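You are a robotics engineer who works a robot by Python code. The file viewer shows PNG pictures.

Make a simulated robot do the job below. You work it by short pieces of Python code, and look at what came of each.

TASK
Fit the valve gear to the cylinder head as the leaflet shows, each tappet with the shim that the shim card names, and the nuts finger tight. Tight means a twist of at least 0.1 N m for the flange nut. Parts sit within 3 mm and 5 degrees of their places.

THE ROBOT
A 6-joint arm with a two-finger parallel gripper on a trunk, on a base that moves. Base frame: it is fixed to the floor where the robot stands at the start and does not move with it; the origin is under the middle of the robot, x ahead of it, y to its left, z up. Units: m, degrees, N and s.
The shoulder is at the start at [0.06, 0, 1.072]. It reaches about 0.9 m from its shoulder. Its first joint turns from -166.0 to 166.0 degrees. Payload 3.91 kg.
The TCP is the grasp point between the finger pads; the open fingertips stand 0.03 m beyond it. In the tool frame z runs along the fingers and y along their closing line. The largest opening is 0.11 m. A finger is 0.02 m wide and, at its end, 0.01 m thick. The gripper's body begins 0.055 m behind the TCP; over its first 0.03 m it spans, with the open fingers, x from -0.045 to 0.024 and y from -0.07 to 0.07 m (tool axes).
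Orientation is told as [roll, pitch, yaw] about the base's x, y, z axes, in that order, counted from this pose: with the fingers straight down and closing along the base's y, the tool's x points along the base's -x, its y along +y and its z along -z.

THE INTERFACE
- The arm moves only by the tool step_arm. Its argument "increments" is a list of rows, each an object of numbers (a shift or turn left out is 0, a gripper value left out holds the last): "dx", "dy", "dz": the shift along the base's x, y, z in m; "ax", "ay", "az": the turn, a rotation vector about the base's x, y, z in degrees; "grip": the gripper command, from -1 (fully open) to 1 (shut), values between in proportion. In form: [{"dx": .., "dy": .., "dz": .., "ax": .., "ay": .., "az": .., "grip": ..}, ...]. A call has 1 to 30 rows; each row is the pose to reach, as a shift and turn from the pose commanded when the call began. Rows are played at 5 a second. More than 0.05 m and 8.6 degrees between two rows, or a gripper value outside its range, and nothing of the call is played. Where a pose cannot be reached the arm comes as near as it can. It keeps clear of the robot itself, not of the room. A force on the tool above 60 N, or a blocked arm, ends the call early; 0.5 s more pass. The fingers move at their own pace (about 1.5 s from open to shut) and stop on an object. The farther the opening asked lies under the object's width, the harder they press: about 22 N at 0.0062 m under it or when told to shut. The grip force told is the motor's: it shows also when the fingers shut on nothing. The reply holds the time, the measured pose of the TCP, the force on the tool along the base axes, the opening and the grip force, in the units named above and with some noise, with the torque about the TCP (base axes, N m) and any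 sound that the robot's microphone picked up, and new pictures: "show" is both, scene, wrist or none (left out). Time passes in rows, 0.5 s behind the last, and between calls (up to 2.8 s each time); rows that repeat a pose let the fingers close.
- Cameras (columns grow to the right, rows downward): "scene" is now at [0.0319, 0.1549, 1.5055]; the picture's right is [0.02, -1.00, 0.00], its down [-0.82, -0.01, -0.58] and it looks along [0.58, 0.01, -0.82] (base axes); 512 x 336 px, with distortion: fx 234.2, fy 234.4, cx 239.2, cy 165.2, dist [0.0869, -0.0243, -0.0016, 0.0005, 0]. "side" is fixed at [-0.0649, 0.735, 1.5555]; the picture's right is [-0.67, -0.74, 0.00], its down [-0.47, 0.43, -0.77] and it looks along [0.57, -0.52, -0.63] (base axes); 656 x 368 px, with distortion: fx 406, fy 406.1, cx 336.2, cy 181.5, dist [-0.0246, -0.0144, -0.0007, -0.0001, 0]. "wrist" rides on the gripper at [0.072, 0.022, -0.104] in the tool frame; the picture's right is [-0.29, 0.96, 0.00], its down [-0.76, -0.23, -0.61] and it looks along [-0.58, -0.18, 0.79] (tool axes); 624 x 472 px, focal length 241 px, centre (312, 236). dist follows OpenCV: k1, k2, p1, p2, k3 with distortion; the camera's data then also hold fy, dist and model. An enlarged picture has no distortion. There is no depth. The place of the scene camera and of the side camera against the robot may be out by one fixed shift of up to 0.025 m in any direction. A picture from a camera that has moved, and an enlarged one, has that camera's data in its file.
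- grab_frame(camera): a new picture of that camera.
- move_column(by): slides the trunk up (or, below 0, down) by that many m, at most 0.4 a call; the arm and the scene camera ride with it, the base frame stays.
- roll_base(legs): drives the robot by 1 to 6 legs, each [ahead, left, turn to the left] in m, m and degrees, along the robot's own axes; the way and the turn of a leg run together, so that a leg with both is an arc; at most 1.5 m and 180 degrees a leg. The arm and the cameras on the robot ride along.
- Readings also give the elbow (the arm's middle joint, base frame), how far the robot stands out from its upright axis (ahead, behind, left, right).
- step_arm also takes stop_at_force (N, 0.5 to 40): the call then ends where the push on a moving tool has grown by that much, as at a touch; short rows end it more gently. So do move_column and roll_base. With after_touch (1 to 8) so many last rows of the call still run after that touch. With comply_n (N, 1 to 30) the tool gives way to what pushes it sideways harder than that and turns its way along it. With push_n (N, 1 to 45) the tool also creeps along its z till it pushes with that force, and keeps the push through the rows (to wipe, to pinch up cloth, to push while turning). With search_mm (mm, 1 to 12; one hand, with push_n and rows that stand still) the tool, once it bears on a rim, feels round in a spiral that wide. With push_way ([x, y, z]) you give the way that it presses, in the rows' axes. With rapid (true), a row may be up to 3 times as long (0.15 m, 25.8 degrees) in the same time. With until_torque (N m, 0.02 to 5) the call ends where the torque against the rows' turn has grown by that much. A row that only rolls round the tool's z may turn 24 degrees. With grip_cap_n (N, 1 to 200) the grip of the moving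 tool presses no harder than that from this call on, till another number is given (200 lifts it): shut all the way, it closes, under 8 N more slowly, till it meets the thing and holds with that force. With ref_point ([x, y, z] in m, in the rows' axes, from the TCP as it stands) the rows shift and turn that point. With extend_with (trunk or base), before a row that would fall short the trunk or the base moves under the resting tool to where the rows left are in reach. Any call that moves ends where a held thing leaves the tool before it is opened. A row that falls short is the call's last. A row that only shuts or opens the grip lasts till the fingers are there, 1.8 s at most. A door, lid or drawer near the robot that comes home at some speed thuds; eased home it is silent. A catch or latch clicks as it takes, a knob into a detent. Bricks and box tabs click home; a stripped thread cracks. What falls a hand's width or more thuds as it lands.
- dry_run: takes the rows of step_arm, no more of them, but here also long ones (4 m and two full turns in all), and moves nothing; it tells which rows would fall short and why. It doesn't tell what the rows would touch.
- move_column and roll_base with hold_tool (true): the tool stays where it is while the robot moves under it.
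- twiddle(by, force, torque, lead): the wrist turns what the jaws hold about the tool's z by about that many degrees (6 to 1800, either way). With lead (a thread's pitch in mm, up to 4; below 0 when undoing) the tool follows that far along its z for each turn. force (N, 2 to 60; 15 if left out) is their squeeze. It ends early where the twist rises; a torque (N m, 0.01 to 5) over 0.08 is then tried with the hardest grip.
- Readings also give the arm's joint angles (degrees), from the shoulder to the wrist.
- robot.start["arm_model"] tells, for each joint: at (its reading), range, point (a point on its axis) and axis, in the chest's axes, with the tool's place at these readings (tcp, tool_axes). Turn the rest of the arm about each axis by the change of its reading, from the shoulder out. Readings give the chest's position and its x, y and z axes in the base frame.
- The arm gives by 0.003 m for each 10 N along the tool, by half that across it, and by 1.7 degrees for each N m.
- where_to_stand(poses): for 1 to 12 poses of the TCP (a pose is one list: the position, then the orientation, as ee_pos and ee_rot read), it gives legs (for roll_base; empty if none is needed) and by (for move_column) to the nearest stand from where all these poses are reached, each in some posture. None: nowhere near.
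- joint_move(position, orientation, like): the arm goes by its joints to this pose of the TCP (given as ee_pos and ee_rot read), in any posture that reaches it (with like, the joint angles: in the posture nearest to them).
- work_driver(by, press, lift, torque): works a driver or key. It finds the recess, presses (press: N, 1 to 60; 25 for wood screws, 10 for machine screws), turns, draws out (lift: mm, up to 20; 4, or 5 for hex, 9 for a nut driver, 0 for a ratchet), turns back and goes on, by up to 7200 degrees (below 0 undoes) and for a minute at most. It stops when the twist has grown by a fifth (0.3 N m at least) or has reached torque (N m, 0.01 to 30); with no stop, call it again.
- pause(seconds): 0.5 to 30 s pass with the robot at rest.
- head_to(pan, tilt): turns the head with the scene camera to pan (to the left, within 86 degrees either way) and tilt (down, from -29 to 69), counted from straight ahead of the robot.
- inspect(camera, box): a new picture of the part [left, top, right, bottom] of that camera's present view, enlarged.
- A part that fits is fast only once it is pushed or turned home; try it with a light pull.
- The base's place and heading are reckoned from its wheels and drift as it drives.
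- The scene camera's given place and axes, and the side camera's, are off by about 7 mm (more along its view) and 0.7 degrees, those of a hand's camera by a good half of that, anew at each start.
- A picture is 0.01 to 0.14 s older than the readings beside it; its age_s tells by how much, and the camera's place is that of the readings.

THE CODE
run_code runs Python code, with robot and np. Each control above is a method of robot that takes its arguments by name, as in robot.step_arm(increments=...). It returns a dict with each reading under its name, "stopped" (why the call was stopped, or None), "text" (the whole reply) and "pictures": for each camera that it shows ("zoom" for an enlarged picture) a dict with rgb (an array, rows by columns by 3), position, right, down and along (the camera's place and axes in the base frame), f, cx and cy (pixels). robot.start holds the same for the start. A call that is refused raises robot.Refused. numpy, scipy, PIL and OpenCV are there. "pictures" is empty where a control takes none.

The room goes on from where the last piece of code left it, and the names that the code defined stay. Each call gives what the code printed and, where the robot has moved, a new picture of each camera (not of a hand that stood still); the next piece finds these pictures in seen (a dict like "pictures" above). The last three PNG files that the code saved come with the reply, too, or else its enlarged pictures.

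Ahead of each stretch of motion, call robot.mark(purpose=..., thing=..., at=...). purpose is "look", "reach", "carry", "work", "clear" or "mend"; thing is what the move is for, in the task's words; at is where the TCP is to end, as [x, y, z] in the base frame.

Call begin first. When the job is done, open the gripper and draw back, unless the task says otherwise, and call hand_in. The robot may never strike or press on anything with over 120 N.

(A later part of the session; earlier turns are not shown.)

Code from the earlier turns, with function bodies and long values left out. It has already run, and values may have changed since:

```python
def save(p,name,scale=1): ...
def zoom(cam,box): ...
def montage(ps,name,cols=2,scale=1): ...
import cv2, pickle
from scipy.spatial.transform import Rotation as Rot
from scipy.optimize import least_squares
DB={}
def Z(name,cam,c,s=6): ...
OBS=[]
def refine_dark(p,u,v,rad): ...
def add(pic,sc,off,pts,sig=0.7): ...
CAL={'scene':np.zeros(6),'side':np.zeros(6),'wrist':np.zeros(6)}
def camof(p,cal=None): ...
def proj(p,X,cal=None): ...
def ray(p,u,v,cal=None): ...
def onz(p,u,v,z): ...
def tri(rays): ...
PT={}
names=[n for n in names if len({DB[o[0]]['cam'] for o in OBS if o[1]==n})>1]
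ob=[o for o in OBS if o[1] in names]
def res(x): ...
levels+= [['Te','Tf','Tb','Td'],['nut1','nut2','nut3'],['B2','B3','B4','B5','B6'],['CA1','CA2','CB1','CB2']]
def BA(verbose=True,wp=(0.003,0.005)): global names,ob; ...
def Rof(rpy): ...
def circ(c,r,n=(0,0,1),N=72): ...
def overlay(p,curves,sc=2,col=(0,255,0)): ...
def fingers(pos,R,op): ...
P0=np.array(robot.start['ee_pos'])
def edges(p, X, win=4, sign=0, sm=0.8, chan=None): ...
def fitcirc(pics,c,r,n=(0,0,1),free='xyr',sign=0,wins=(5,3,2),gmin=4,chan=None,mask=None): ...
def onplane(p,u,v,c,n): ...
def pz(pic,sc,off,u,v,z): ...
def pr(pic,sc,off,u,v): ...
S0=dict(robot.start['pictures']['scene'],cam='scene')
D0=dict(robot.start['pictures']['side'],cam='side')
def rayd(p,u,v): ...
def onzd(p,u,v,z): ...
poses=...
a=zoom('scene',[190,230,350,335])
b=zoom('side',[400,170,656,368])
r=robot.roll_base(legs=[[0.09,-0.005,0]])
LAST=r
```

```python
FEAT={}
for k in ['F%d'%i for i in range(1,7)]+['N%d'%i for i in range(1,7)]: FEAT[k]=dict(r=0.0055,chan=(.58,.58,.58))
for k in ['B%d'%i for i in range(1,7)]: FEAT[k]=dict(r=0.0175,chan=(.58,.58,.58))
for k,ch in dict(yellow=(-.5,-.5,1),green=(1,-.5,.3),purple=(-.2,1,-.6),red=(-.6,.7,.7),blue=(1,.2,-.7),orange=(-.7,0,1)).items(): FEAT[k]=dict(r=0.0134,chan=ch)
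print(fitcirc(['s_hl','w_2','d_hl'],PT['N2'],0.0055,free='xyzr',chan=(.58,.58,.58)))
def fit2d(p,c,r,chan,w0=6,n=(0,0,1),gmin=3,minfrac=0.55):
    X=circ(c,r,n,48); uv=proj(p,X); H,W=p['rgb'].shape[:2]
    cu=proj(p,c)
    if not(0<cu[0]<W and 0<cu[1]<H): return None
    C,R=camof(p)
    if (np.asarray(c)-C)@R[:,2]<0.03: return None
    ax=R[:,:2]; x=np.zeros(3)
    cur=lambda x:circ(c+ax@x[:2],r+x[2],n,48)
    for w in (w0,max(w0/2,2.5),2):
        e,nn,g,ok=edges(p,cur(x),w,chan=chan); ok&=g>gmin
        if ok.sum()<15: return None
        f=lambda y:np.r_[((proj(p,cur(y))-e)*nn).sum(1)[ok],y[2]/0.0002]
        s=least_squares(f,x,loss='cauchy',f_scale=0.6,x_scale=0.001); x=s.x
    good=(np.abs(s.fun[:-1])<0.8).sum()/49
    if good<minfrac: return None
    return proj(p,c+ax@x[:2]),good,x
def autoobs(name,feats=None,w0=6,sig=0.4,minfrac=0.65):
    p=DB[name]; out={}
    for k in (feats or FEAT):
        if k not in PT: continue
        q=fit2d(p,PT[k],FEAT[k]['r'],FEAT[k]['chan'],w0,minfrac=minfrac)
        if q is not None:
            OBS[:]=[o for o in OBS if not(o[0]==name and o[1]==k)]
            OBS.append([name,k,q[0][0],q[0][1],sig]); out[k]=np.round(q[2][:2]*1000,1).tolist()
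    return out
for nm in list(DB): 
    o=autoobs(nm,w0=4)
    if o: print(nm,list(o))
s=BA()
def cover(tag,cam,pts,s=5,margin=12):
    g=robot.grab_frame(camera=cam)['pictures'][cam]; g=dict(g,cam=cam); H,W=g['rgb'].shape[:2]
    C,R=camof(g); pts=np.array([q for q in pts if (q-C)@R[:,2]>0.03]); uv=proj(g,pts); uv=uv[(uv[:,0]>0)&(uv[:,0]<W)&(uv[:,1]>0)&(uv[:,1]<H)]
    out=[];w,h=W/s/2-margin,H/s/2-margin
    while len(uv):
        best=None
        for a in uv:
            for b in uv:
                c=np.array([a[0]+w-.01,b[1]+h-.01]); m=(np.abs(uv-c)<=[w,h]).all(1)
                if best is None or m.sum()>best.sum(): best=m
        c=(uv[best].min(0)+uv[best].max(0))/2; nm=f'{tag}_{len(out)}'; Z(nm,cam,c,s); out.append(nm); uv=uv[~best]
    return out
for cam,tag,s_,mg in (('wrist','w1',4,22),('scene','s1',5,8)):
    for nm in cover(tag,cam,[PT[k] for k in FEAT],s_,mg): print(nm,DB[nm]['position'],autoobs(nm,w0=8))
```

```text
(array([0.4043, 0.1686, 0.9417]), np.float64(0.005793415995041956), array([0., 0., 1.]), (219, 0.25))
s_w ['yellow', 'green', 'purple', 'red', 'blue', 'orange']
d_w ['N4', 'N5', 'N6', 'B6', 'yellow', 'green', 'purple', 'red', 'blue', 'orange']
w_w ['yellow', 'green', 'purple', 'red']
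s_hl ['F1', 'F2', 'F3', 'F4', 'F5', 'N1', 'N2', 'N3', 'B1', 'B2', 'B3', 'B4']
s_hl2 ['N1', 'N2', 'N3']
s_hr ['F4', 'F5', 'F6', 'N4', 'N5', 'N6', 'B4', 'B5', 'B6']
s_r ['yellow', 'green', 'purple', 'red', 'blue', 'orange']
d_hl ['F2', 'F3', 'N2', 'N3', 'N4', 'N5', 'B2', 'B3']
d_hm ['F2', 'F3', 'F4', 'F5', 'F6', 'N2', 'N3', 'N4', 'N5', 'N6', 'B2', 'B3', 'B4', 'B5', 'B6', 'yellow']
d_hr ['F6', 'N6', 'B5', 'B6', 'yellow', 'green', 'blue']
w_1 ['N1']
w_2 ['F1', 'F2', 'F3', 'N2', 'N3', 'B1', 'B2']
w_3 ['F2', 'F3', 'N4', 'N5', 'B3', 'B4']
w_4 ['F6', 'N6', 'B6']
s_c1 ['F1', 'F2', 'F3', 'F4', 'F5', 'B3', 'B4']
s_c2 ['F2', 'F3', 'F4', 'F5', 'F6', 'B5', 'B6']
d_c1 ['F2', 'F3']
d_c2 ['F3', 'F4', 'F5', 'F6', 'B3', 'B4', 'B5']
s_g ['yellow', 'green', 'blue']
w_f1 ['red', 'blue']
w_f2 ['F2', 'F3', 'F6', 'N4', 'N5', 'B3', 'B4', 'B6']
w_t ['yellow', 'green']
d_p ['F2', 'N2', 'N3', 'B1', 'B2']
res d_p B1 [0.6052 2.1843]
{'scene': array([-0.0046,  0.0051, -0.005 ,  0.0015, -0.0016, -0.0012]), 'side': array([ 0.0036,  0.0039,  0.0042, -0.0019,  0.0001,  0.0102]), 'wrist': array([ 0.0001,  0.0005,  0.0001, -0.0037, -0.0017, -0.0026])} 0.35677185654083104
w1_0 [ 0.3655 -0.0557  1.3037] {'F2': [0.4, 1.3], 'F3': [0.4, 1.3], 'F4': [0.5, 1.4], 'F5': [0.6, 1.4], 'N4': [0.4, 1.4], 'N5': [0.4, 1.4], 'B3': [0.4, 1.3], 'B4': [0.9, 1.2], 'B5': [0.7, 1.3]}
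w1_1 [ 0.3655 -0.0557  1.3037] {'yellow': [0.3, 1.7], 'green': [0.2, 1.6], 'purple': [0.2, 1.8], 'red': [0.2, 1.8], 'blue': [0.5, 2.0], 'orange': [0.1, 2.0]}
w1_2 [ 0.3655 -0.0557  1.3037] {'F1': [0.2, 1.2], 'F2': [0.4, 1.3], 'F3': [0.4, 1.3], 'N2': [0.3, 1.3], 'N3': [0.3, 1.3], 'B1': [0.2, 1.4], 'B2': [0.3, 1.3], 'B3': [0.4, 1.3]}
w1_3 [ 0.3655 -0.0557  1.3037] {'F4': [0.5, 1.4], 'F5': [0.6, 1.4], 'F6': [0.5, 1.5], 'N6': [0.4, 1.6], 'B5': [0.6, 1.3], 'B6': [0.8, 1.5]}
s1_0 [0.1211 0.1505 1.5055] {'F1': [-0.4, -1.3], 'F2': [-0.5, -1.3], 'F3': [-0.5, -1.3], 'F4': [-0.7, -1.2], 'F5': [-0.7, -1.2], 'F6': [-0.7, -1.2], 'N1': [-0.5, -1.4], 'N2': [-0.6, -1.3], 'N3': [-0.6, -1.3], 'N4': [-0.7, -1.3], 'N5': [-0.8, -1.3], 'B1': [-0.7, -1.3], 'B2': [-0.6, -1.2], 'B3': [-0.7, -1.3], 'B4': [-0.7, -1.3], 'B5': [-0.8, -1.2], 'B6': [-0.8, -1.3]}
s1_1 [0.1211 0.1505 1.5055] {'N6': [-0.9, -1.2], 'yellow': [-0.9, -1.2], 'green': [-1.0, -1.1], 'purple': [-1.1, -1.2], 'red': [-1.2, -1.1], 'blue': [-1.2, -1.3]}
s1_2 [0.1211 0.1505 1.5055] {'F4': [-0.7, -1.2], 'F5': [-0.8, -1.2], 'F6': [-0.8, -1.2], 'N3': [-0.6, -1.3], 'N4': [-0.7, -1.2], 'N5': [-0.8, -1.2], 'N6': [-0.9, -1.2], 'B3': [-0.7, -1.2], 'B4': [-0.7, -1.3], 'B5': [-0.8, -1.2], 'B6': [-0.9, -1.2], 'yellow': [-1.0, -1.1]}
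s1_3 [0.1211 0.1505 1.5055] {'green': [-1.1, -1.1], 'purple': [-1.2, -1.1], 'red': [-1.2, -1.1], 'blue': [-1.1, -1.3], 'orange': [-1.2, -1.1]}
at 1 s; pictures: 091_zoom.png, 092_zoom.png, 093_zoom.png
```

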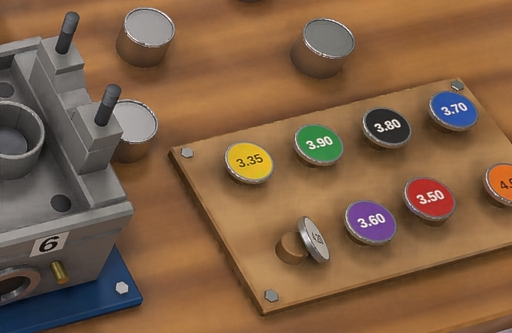

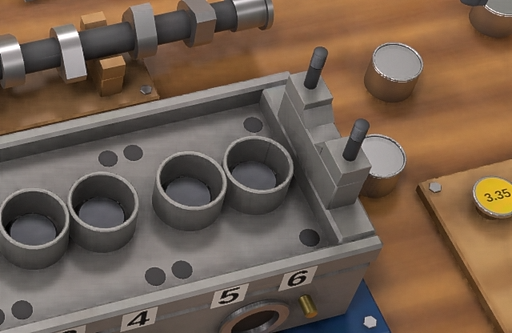

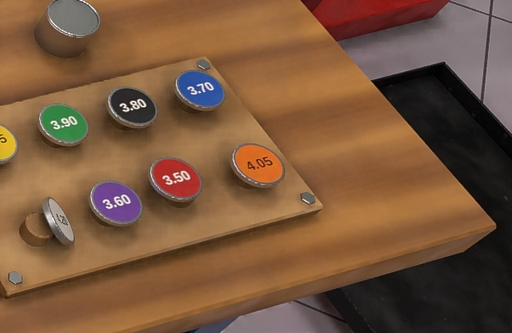

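```python
EP=np.zeros(3)
def camof(p,cal=None):
    cal=CAL if cal is None else cal
    if '_R' not in p:
        R=np.stack([p['right'],p['down'],p['along']],1); U,S,Vt=np.linalg.svd(R); p['_R']=U@Vt
    R=p['_R']; c=cal[p['cam']]
    C=np.asarray(p['position'])+R@c[:3]; R=R@Rot.from_rotvec(c[3:]).as_matrix()
    if p.get('epoch',1)==0 and p['cam']!='side':
        e=cal['ep']; Q=Rot.from_rotvec([0,0,e[2]]).as_matrix(); C=Q@C+[e[0],e[1],0]; R=Q@R
    if p['cam']=='wrist' and p.get('stop') in cal.get('st',{}):
        e=cal['st'][p['stop']]; C=C+e[:3]; R=Rot.from_rotvec(e[3:]).as_matrix()@R
    return C,R
CAL['ep']=np.zeros(3); CAL['st']={}
for nm,p in DB.items():
    if p['cam']=='wrist': p['stop']=0 if p.get('epoch',1)==0 else 1
STOP=1
_Z=Z
def Z(name,cam,c,s=6):
    p=_Z(name,cam,c,s); p['stop']=STOP; return p
OBS[:]=[o for o in OBS if o[0]!='d_p']
EXTRA=[]
def BA(wp=(0.003,0.005),sp=(0.00015,0.0004)):
    global names,ob
    def key(o): p=DB[o[0]]; return (p['cam'],p.get('stop') if p['cam']=='wrist' else p.get('epoch',1) if p['cam']=='scene' else 0)
    names=sorted({o[1] for o in OBS}); names=[n for n in names if len({key(o) for o in OBS if o[1]==n})>1]
    ob=[o for o in OBS if o[1] in names]
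    X0=np.array([PT[n] if n in PT else tri([ray(DB[o[0]],o[2],o[3]) for o in OBS if o[1]==n]) for n in names])
    pics=sorted({o[0] for o in ob}); G=[]
    for pc in pics:
        oo=[o for o in ob if o[0]==pc]; G.append((pc,np.array([names.index(o[1]) for o in oo]),np.array([o[2:4] for o in oo]),np.array([o[4] for o in oo])))
    stops=sorted({DB[pc]['stop'] for pc in pics if DB[pc]['cam']=='wrist'}); n0=21+6*len(stops)
    LV=[[names.index(n) for n in L if n in names] for L in levels]
    def unpack(x): return {'scene':x[:6],'side':x[6:12],'wrist':x[12:18],'ep':x[18:21],'st':{s:x[21+6*i:27+6*i] for i,s in enumerate(stops)}}
    def res(x):
        cal=unpack(x); X=x[n0:].reshape(-1,3); r=[]
        for pc,ix,uv,sg in G: r.append(((proj(DB[pc],X[ix],cal)-uv)/sg[:,None]).ravel())
        r+=[x[:3]/0.014,x[6:9]/0.014,x[12:15]/wp[0],x[3:6]/0.009,x[9:12]/0.009,x[15:18]/wp[1],x[18:21]/0.003]
        r.append((x[21:n0].reshape(-1,6)/np.repeat(sp,3)).ravel())
        for L in LV: z=X[L,2]; r.append((z-z.mean())/0.0002)
        for f in EXTRA: r.append(f(cal,dict(zip(names,X))))
        return np.concatenate(r)
    x0=np.r_[CAL['scene'],CAL['side'],CAL['wrist'],CAL['ep'],np.concatenate([CAL['st'].get(s,np.zeros(6)) for s in stops]),X0.ravel()]
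    s=least_squares(res,x0,x_scale=0.001,loss='soft_l1',f_scale=1.5,max_nfev=15)
    x=s.x; CAL.update(unpack(x))
    for n,X in zip(names,x[n0:].reshape(-1,3)): PT[n]=X
    k=0
    for pc,ix,uv,sg in G:
        e=s.fun[k:k+2*len(ix)].reshape(-1,2); k+=2*len(ix)
        for i,ee in zip(ix,e):
            if np.abs(ee).max()>3: print('res',pc,names[i],ee)
    cov=np.linalg.inv(s.jac.T@s.jac)
    print('wrist',CAL['wrist']*1000,'+-',np.sqrt(np.diag(cov))[12:18]*1000,'ep',CAL['ep']*1000,'rms',np.sqrt(np.mean(s.fun[:k]**2)))
    for a,b in CAL['st'].items(): print(a,np.round(b*1000,2))
    return s
s=BA(); print(PT['B1'],PT['B6'],PT['Td'])
# ---- motion helpers
CMD=dict(p=np.array(LAST['ee_pos'],float),R=Rof(LAST['ee_rot']),g=-1.0)
def gof(op): return float(np.clip(1-2*op/0.11,-1,1))
def Ryaw(y): return Rof([0,0,y])
def plan(wps,v=0.04,w=7.5,blend=0.04,vend=0.008,acc=0.012):
    # wps: list of (pos, R or None, opening or None); smooth rows through them with rounded corners
    P=[CMD['p']];Rs=[CMD['R']];Gs=[CMD['g']]
    for q in wps:
        q=list(q)+[None]*(3-len(q)); P.append(np.array(q[0],float)); Rs.append(Rs[-1] if q[1] is None else q[1]); Gs.append(Gs[-1] if q[2] is None else gof(q[2]))
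    P=np.array(P); n=len(P)-1; rv=[Rot.from_matrix(Rs[i+1]@Rs[i].T).as_rotvec() for i in range(n)]
    L=np.array([max(np.linalg.norm(P[i+1]-P[i]),np.degrees(np.linalg.norm(rv[i]))/w*v,1e-6) for i in range(n)]); S=np.r_[0,np.cumsum(L)]
    b=[0]+[min(blend,L[i-1]/2,L[i]/2) for i in range(1,n)]+[0]
    def prog(s):
        t=np.clip((s-S[:-1])/L,0,1)
        for i in range(1,n):
            if abs(s-S[i])<b[i]:
                u=(s-S[i]+b[i])/(2*b[i]); t[i-1]=1-b[i]/L[i-1]*(1-u)**2; t[i]=b[i]/L[i]*u*u
        return t
    ss=np.linspace(0,S[-1],600); vv=np.minimum(v,np.minimum(np.sqrt(2*acc*ss+0.004**2),np.sqrt(2*acc*0.6*(S[-1]-ss)+(vend/2)**2)))
    T=np.r_[0,np.cumsum(np.diff(ss)/((vv[1:]+vv[:-1])/2))]; N=max(int(np.ceil(T[-1])),1); out=[]
    for s in np.interp(np.arange(1,N+1)*T[-1]/N,T,ss):
        t=prog(s); p=P[0]+(np.diff(P,axis=0)*t[:,None]).sum(0); R=Rs[0]
        for i in range(n): R=Rot.from_rotvec(rv[i]*t[i]).as_matrix()@R
        out.append((p,R,Gs[0]+float(np.diff(Gs)@t)))
    return out
def rows_of(path):
    rows=[]
    for p,R,g in path:
        d=p-CMD['p']; a=np.degrees(Rot.from_matrix(R@CMD['R'].T).as_rotvec())
        rows.append(dict(dx=float(d[0]),dy=float(d[1]),dz=float(d[2]),ax=float(a[0]),ay=float(a[1]),az=float(a[2]),grip=float(np.clip(g,-1,1))))
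    return rows
def brief(r):
    print('t',r.get('time_s'),'pos',r['ee_pos'],'rot',r['ee_rot'],'F',r['ft_force'],'M',r['moment'],'op',r['opening'],'gf',r['grasp_force'],'| cmd',np.round(CMD['p'],4),'stopped:',r['stopped'])
    known=('time_s','ee_pos','ee_rot','ft_force','moment','opening','grasp_force','joint angles','elbow','trunk travel','robot x','stands out','chest ','head pan')
    for l in r['text'].split('\n'):
        if l.strip() and not l.startswith(known): print('   >',l)
def play(path,**kw):
    global LAST,STOP
    while path:
        k=len(path) if len(path)<=30 else (len(path)+1)//2 if len(path)<=60 else 30
        part,path=path[:k],path[k:]
        r=robot.step_arm(increments=rows_of(part),**kw); LAST=r; STOP+=1
        CMD.update(p=part[-1][0].copy(),R=part[-1][1],g=part[-1][2])
        if r['stopped'] or 'push_n' in kw or 'comply_n' in kw:
            CMD.update(p=np.array(r['ee_pos'],float)); 
        brief(r)
        if r['stopped']: break
    return r
def go(wps,v=0.04,w=7.5,blend=0.04,hold=0,**kw):
    path=plan(wps,v,w,blend); return play(path+[path[-1]]*hold,**kw)
def mark(pu,th,at): robot.mark(purpose=pu,thing=th,at=[round(float(a),4) for a in at])
def headframe():
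    global HO,HU,HV,HY
    B=np.array([PT['B%d'%i] for i in range(1,7)]); HO=B.mean(0); d=np.linalg.svd((B-HO)[:,:2])[2][0]; d*=np.sign(d[0]); HU=np.r_[d,0]; HV=np.array([-d[1],d[0],0]); HY=np.degrees(np.arctan2(d[1],d[0]))
headframe(); print(HO,HU,HY)
def toH(X): X=np.asarray(X); return np.array([(X-HO)@HU,(X-HO)@HV,X[2]])
def frH(u,v,z): X=HO+HU*u+HV*v; X[2]=z; return X
t=PT['Td'].copy(); t[2]=0.985
mark('reach','tappet',[t[0],t[1],0.91])
r=go([([t[0],t[1],1.05],Ryaw(HY+180),0.052),(t,)])
```

```text
wrist [-0.4109 -0.2212 -0.0093 -4.8827 -0.5763 -1.3375] +- [2.9281 2.8971 2.9246 1.3429 2.5478 3.2132] ep [1.3435 0.6056 0.0579] rms 0.3537520573526796
0 [-0.09 -0.04  0.44 -0.72 -0.12  0.28]
1 [ 0.09  0.04 -0.44  0.67  0.1  -0.27]
[0.4282 0.2367 0.9646] [0.4929 0.0215 0.9647] [ 0.5522 -0.0754  0.8912]
[0.4606 0.1291 0.9646] [ 0.2882 -0.9576  0.    ] -73.25065780373352
t 6.4 pos [0.5511, -0.0765, 0.9844] rot [0.1, 0.2, 106.6] F [0.0, 0.2, 0.2] M [0.02, -0.02, 0.0] op 0.0528 gf 0.0 | cmd [ 0.5522 -0.0754  0.985 ] stopped: None
   > joints allow a turn about the tool's z of: [290.0, -50.0]
at 6 s; pictures: scene, wrist, side
```

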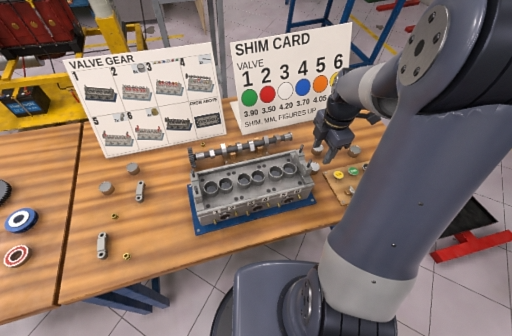

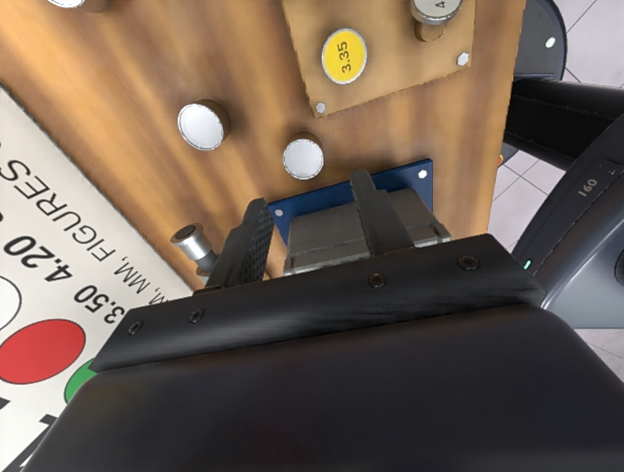

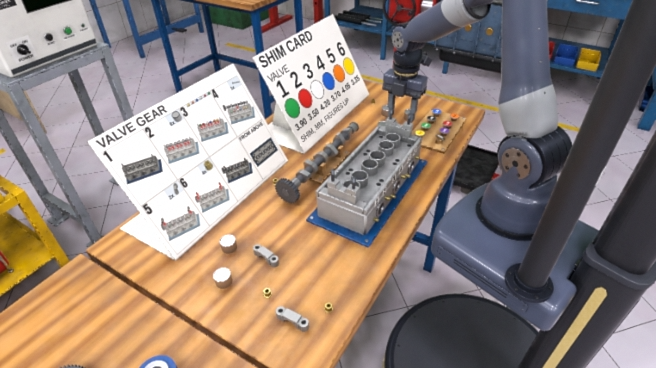

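```python
a=Z('w2_0','wrist',(335,70),4); b=Z('w2_1','wrist',(440,40),4); c=Z('w2_2','wrist',(370,175),4); d=Z('w2_3','wrist',(245,165),4)
print(a['position'],b['position'],c['position'])
print(autoobs('w2_0',w0=14))
ks=['A','B','PNR','Td','Ta','yellow']
montage([overlay(DB[k],[PT[q] for q in ks],1.5) for k in ('w2_0','w2_1','w2_2','w2_3')],'a.png',2)
```

```text
[ 0.5507 -0.1511  1.0884] [ 0.5507 -0.1511  1.0884] [ 0.5507 -0.1511  1.0884]
{}
at 6 s; pictures: a.png
```

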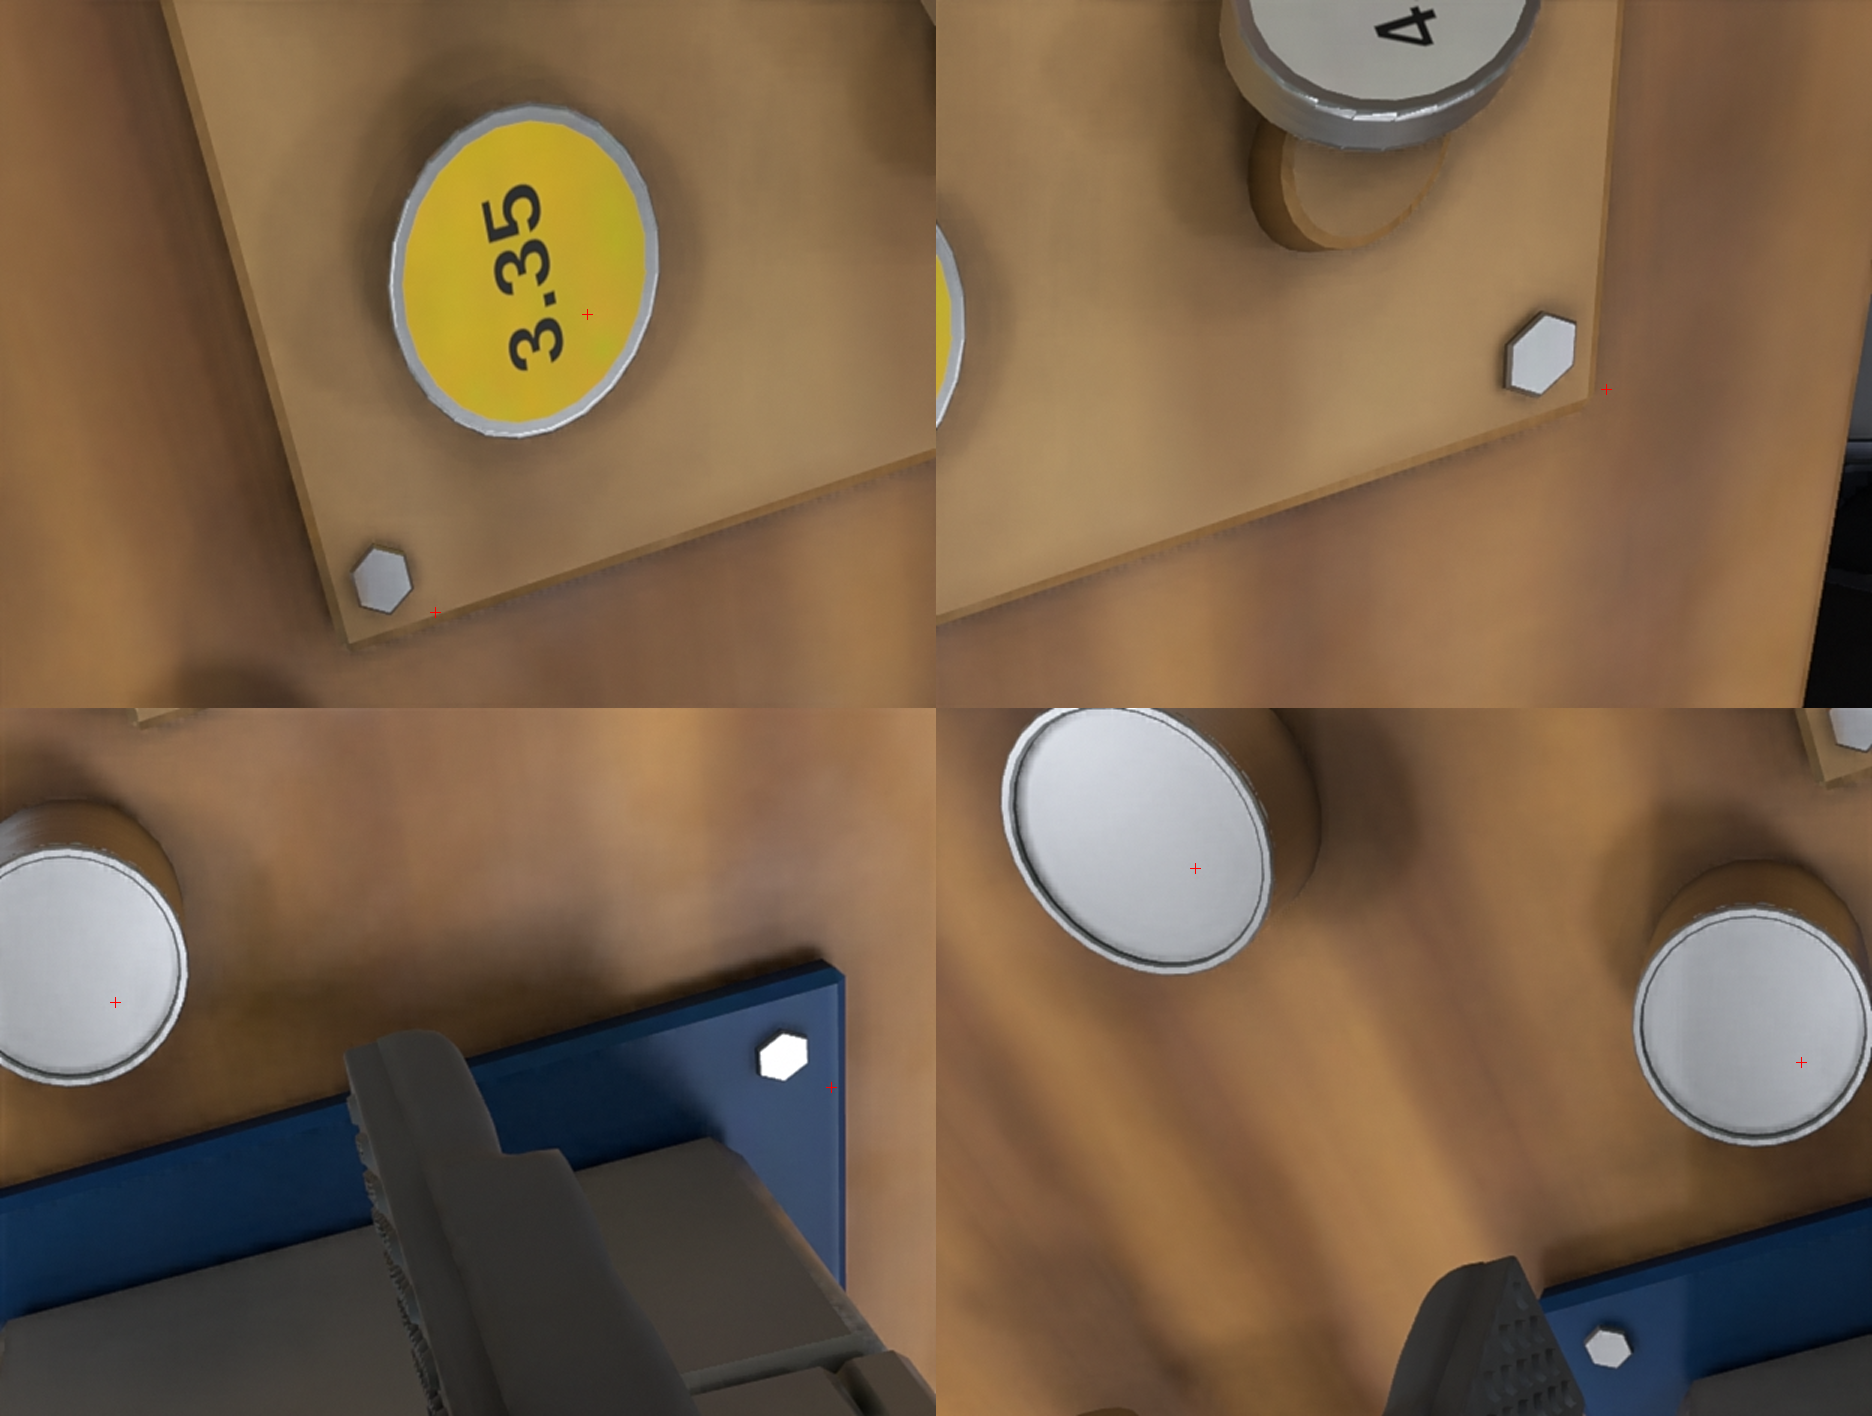

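```python
add('w2_0',1.5,(0,0),dict(B=(383,580),yellow=(524,272)),1.0)
add('w2_1',1.5,(936,0),dict(A=(1542,353)),1.0)
add('w2_2',1.5,(0,708),dict(PNR=(784,1056)),1.0)
add('w2_3',1.5,(936,708),dict(Td=(1753,1026),Ta=(1137,832)),1.5)
levels[4].append('Ta')
# nominal camera pose in the tool frame
az=np.arctan2(.022,.072)
samples=[(robot.start,DB['w_w']),(LAST,DB['w2_0'])]
for r_,p in samples:
    Rt=Rof(r_['ee_rot']); camof(p); print(Rt.T@(p['position']-np.array(r_['ee_pos'])),(Rt.T@p['_R']).T.ravel())
TCs=[]
def note_tc(r_,p):
    Rt=Rof(r_['ee_rot']); camof(p); TCs.append((Rt.T@(p['position']-np.array(r_['ee_pos'])),Rt.T@p['_R']))
    global TCt,TCR
    TCt=np.mean([a for a,b in TCs],0); TCR=Rot.from_matrix([b for a,b in TCs]).mean().as_matrix()
for r_,p in samples: note_tc(r_,p)
def toolpose(p):
    camof(p); R=p['_R']@TCR.T; return np.asarray(p['position'])-R@TCt,R
def ptool(p):
    return dict({k:p[k] for k in ('rgb','f','cx','cy','cam')},position=TCt,_R=TCR,right=TCR[:,0],down=TCR[:,1],along=TCR[:,2])
FO=[('w_f1',(0,708),(667,786),[.01,-.055,.03]),('w_f1',(0,708),(747,921),[-.01,-.055,.03]),('w_f2',(984,708),(1119,846),[.01,.055,.03]),('w2_2',(0,708),(345,1050),[.01,.0264,.03]),('w2_3',(936,708),(1514,1257),[.01,-.0264,.03])]
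def fres(cal,X): return np.concatenate([(proj(ptool(DB[a]),np.array(q),cal)-((np.array(uv)-off+.5)/1.5-.5))/4. for a,off,uv,q in FO])
s=BA(); print(fres(CAL,None)*4)
EXTRA[:]=[fres]
s=BA(); print(fres(CAL,None)*4)
print(autoobs('w2_0',w0=8))
headframe(); print(HO,HY,PT['Td'],PT['Ta'])
```

```text
[ 0.0733  0.0242 -0.1035] [-0.2913  0.9566 -0.0009 -0.7599 -0.232  -0.6073 -0.5811 -0.1763  0.7945]
[ 0.0717  0.0219 -0.1037] [-0.2915  0.9566 -0.0005 -0.7595 -0.2318 -0.6078 -0.5815 -0.1769  0.7941]
wrist [ 1.8639  4.3309  0.3132 -2.9847 -0.5422 -6.486 ] +- [0.7307 2.1257 2.5923 1.3247 2.7014 3.5741] ep [ 1.2047  0.5341 -0.4058] rms 0.43520555773446606
0 [-0.07 -0.17  0.06 -1.44 -0.11  0.16]
1 [ 0.21 -0.1  -1.07  0.06 -0.11 -0.28]
2 [-0.55  0.13  0.22 -0.21  0.48  0.15]
[ -3.9513 -20.1177   0.7283 -13.8183 -16.2616 -13.5033 -14.882  -14.079   -1.7191 -19.574 ]
wrist [ 0.3493  1.1114  2.5155 -4.4541  1.1568 -3.3911] +- [0.4461 0.3927 0.7716 1.1065 2.0028 2.6928] ep [-0.2724  0.4645  0.0468] rms 0.35988046018638986
0 [-0.09 -0.02  0.34 -0.68 -0.13  0.29]
1 [ 0.1   0.05 -0.57  0.71  0.09 -0.3 ]
2 [-0.   -0.03  0.02 -0.06 -0.    0.05]
[-1.978  -2.0705  3.5921  4.1023 -2.7122  2.0191 -4.8104  2.2115  2.8345 -2.0812]
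{'yellow': [-0.0, 0.7]}
[0.4644 0.1329 0.9571] -73.10078494349271 [ 0.5582 -0.0753  0.8824] [ 0.6393 -0.1015  0.8824]
at 6 s; pictures: none, as the robot has not moved
```

```python
r=robot.grab_frame(camera='wrist'); print(r.keys(), r['text'])
print({k:v for k,v in seen['wrist'].items() if k!='rgb'})
print(LAST['text'])
AM=robot.start['arm_model']
def fk(r):
    q=np.radians(np.array(r['joint angles'])-AM['at']); p=np.array(AM['tcp']); R=np.array(AM['tool_axes']).T
    for i in range(6,-1,-1):
        if i==2: continue
        Q=Rot.from_rotvec(np.array(AM['axis'][i])*q[i]).as_matrix(); o=np.array(AM['point'][i]); p=o+Q@(p-o); R=Q@R
    A=np.array(r['chest axes']).T
    return np.array(r['chest position'])+A@p, A@R
print(fk(LAST)[0],fk(robot.start)[0])
ks=['A','B','C','D','PNR','Td','Ta','Tb','Tc','SRF','SRN']
montage([overlay(DB[k],[PT[q] for q in ks],1.5) for k in ('w1_1','w1_3','s1_1','s1_2')],'a.png',2)
```

```text
dict_keys(['stopped', 'text', 'taken', 'pictures']) taken
{'position': array([ 0.5507, -0.1511,  1.0884]), 'right': array([-1.    ,  0.0061,  0.0011]), 'down': array([0.0056, 0.7964, 0.6048]), 'along': array([ 0.0028,  0.6048, -0.7964]), 'f': 240.9, 'cx': 312.0, 'cy': 236.0, 'age_s': 0.017}
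time_s: 6.4
ee_pos: [0.5511, -0.0765, 0.9844]
ee_rot: [0.1, 0.2, 106.6]
ft_force: [0.0, 0.2, 0.2]
moment: [0.02, -0.02, 0.0]
opening: 0.0528
grasp_force: 0.0
joint angles: [10.0, 28.7, 0.0, 95.9, -0.3, 55.4, -116.4]
elbow: [0.2924, -0.0322, 1.408]
joints allow a turn about the tool's z of: [290.0, -50.0]
trunk travel left (down, up): [-0.512, 0.078]
robot x, y, heading: [0.0887, -0.004, 0.3]
stands out: [0.523, 0.296, 0.296, 0.296]
chest position: [0.0899, -0.0027, 1.0728]
chest axes: [[1.0, 0.0, -0.0006], [0.0, 1.0, -0.0003], [0.0006, 0.0003, 1.0]]
head pan, tilt: [1.0, 54.6]
[ 0.5515 -0.0748  0.986 ] [ 0.3486 -0.0745  1.1991]
Traceback (most recent call last):
  File "code18", line 15, in <module>
    montage([overlay(DB[k],[PT[q] for q in ks],1.5) for k in ('w1_1','w1_3','s1_1','s1_2')],'a.png',2)
                            ~~^^^
KeyError: 'C'
at 6 s; pictures: none, as the robot has not moved
```

```python
ks=['A','B','D','PNR','Td','Ta','Tb','SRF','SRN']
montage([overlay(DB[k],[PT[q] for q in ks],1.5) for k in ('w1_1','w1_3','s1_1','s1_2')],'a.png',2)
```

```text
at 6 s; pictures: a.png
```

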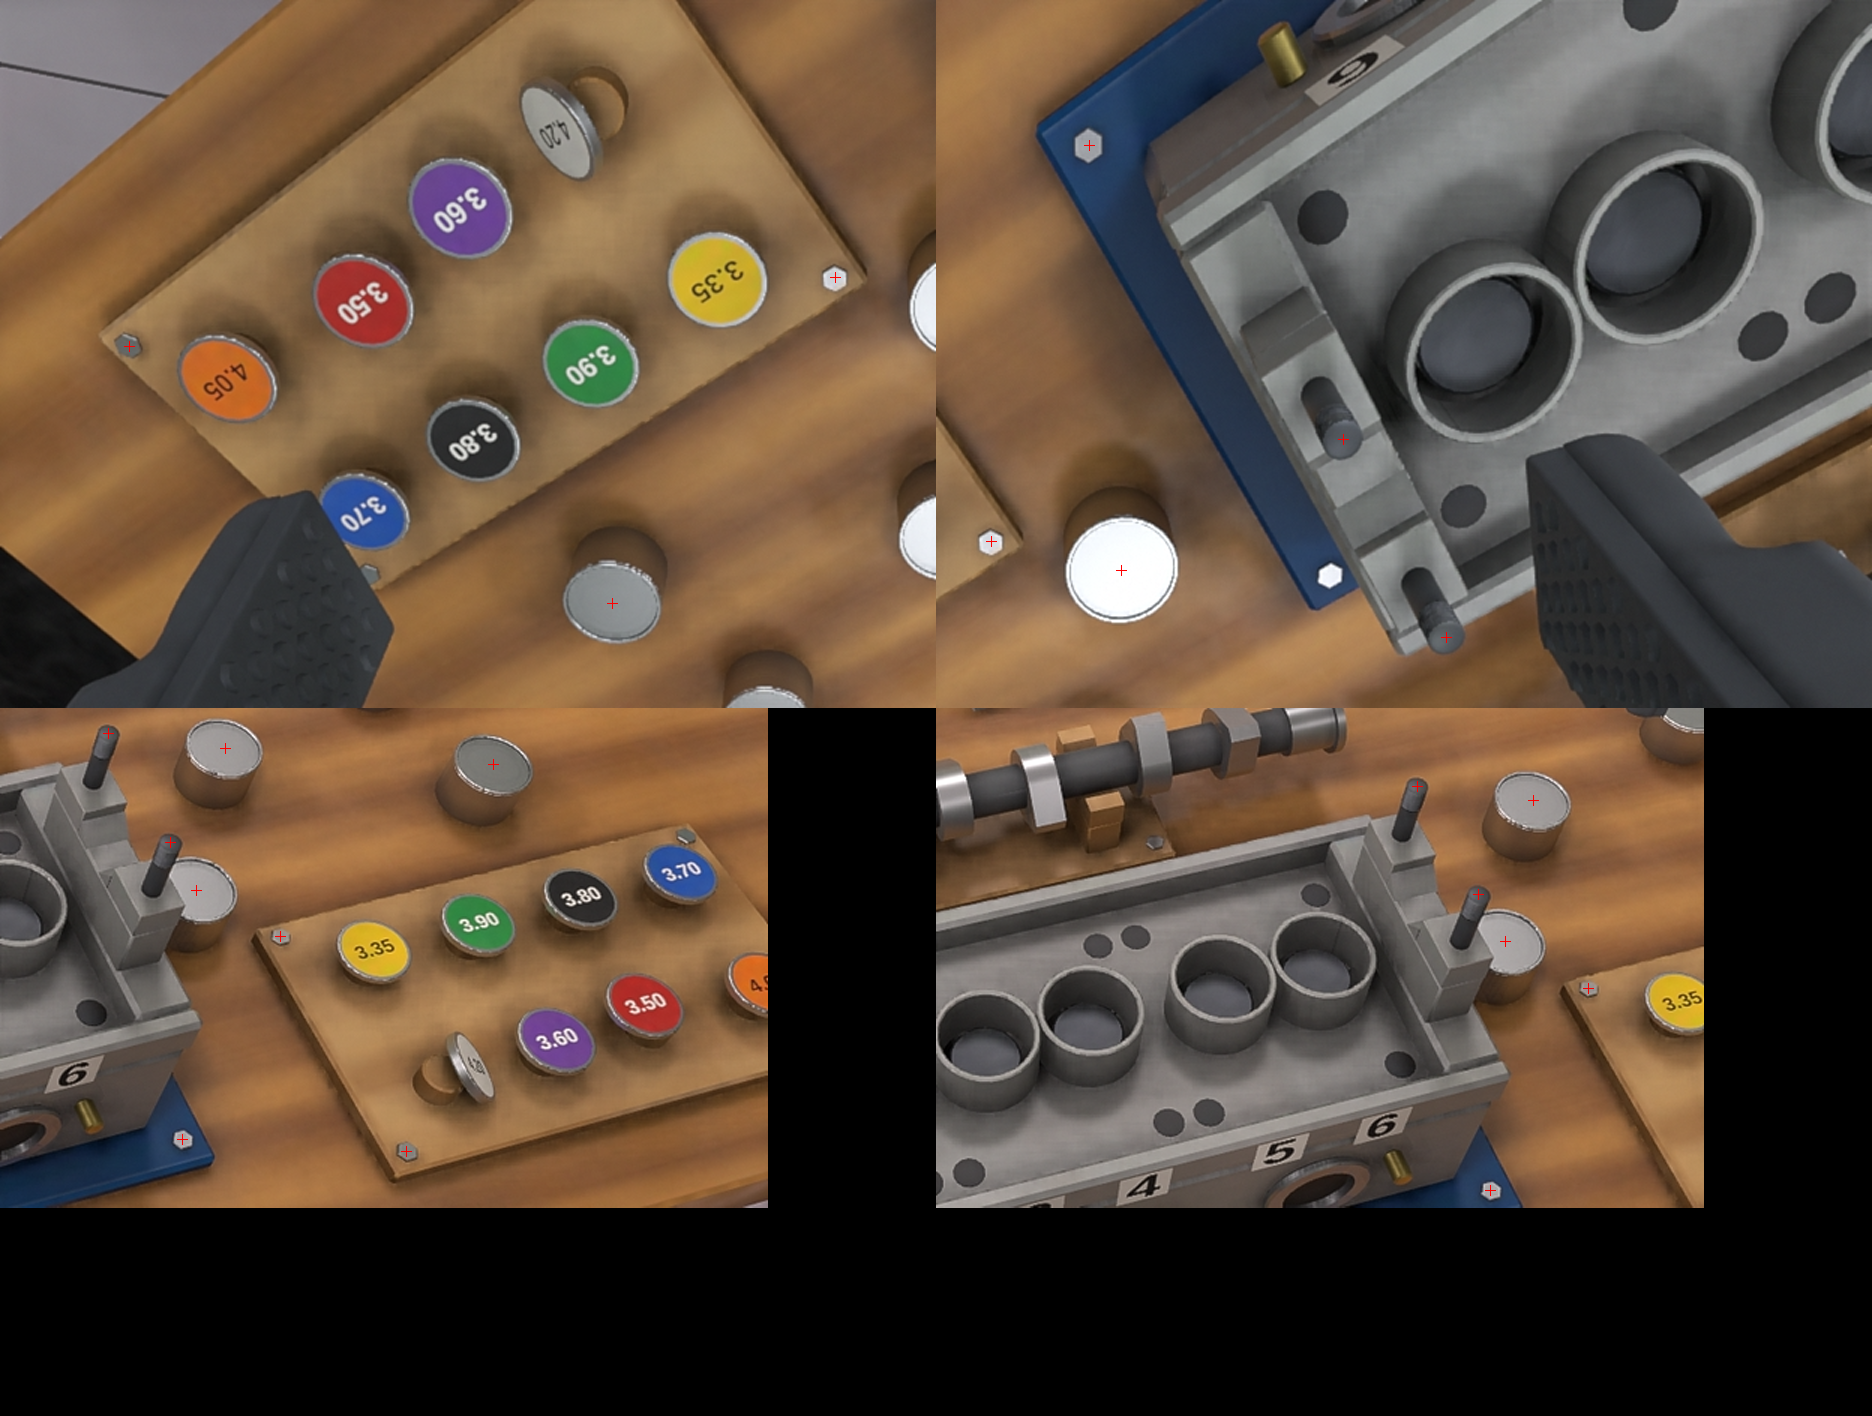

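```python
add('w1_1',1.5,(0,0),dict(B=(834,279),D=(128,346),Tb=(612,602)),0.7)
add('w1_3',1.5,(936,0),dict(PNR=(1088,146),B=(990,543),Td=(1122,569),PFR=(1330,575),SRN=(1343,439),SRF=(1446,636)),0.7)
add('s1_1',1.5,(0,708),dict(A=(406,1151),B=(280,936),PNR=(183,1139),Ta=(224,748),Tb=(493,764)),0.7)
add('w2_3',1.5,(936,708),dict(PFR=(1608,1349)),1.0)
levels[3]=['green','black','blue','purple']; levels[1].append('PFR'); levels.append(['A','B','D'])
s=BA(sp=(0.0003,0.0005)); print(fres(CAL,None)*4)
for k in 'Ta Tb Td'.split(): FEAT[k]=dict(r=0.0170,chan=(0,-.4,-.9))
for nm in ('w2_3','w2_2','w1_3','w_4','w_t'): print(nm,autoobs(nm,['Ta','Td'],w0=5,sig=0.6))
print(autoobs('w2_0',w0=8))
s=BA(sp=(0.0003,0.0005)); print(fres(CAL,None)*4)
headframe(); print(HO,HY,PT['Td'],PT['Ta']); print([round(np.linalg.norm(PT['B%d'%i]-PT['B%d'%(i+1)]),4) for i in range(1,6)])
a=Z('s2_g','scene',(325,150),6); b=Z('d2_g','side',(402,108),6)
pp,RR=toolpose(DB['w2_0']); print(pp); F=fingers(pp,RR,0.0528)
montage([overlay(a,F,2),overlay(b,F,2),overlay(DB['w2_2'],F,1.5),overlay(DB['w2_3'],F+[circ(PT['Td'],.017),circ(PT['Td'],.0155)],1.5)],'a.png',2)
```

```text
wrist [ 0.5773  1.2537  2.4498 -3.5419  0.8734 -4.5556] +- [0.4587 0.4028 0.8113 1.1212 2.1331 2.7904] ep [-0.2013  0.4117 -0.0086] rms 0.36978690217825483
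0 [-0.11  0.06  0.44 -0.67 -0.19  0.44]
1 [ 0.2   0.1  -0.64  0.92  0.11 -0.19]
2 [-0.07 -0.18  0.05 -0.09 -0.03 -0.1 ]
[-2.7812 -2.4375  2.6992  3.8048 -3.9533  2.4785 -5.9198  2.4322  1.9338 -2.2556]
w2_3 {'Td': [0.0, 0.6]}
w2_2 {'Td': [0.0, 0.6]}
w1_3 {'Td': [0.1, 0.4]}
w_4 {'Td': [0.3, 0.6]}
w_t {'Ta': [0.8, 0.2], 'Td': [0.3, 0.6]}
{'yellow': [-0.0, 0.0]}
res w2_3 Ta [-0.141   3.1334]
wrist [ 0.5025  1.2551  2.5647 -3.5246  1.1073 -3.9947] +- [0.4513 0.3958 0.8014 1.0727 2.1052 2.7482] ep [-0.1788  0.3851  0.0751] rms 0.391268090295446
0 [-0.1   0.06  0.46 -0.7  -0.19  0.42]
1 [ 0.18  0.09 -0.63  0.9   0.12 -0.17]
2 [-0.07 -0.17  0.04 -0.07 -0.01 -0.12]
[-2.896  -2.3169  2.6738  3.9737 -3.5461  2.0605 -5.6529  2.1661  1.9498 -2.2638]
[0.4641 0.1329 0.9573] -73.0743921297601 [ 0.558  -0.0748  0.8832] [ 0.639  -0.1009  0.883 ]
[np.float64(0.041), np.float64(0.053), np.float64(0.0409), np.float64(0.053), np.float64(0.041)]
[ 0.552  -0.0754  0.9845]
at 6 s; pictures: none, as the robot has not moved
```

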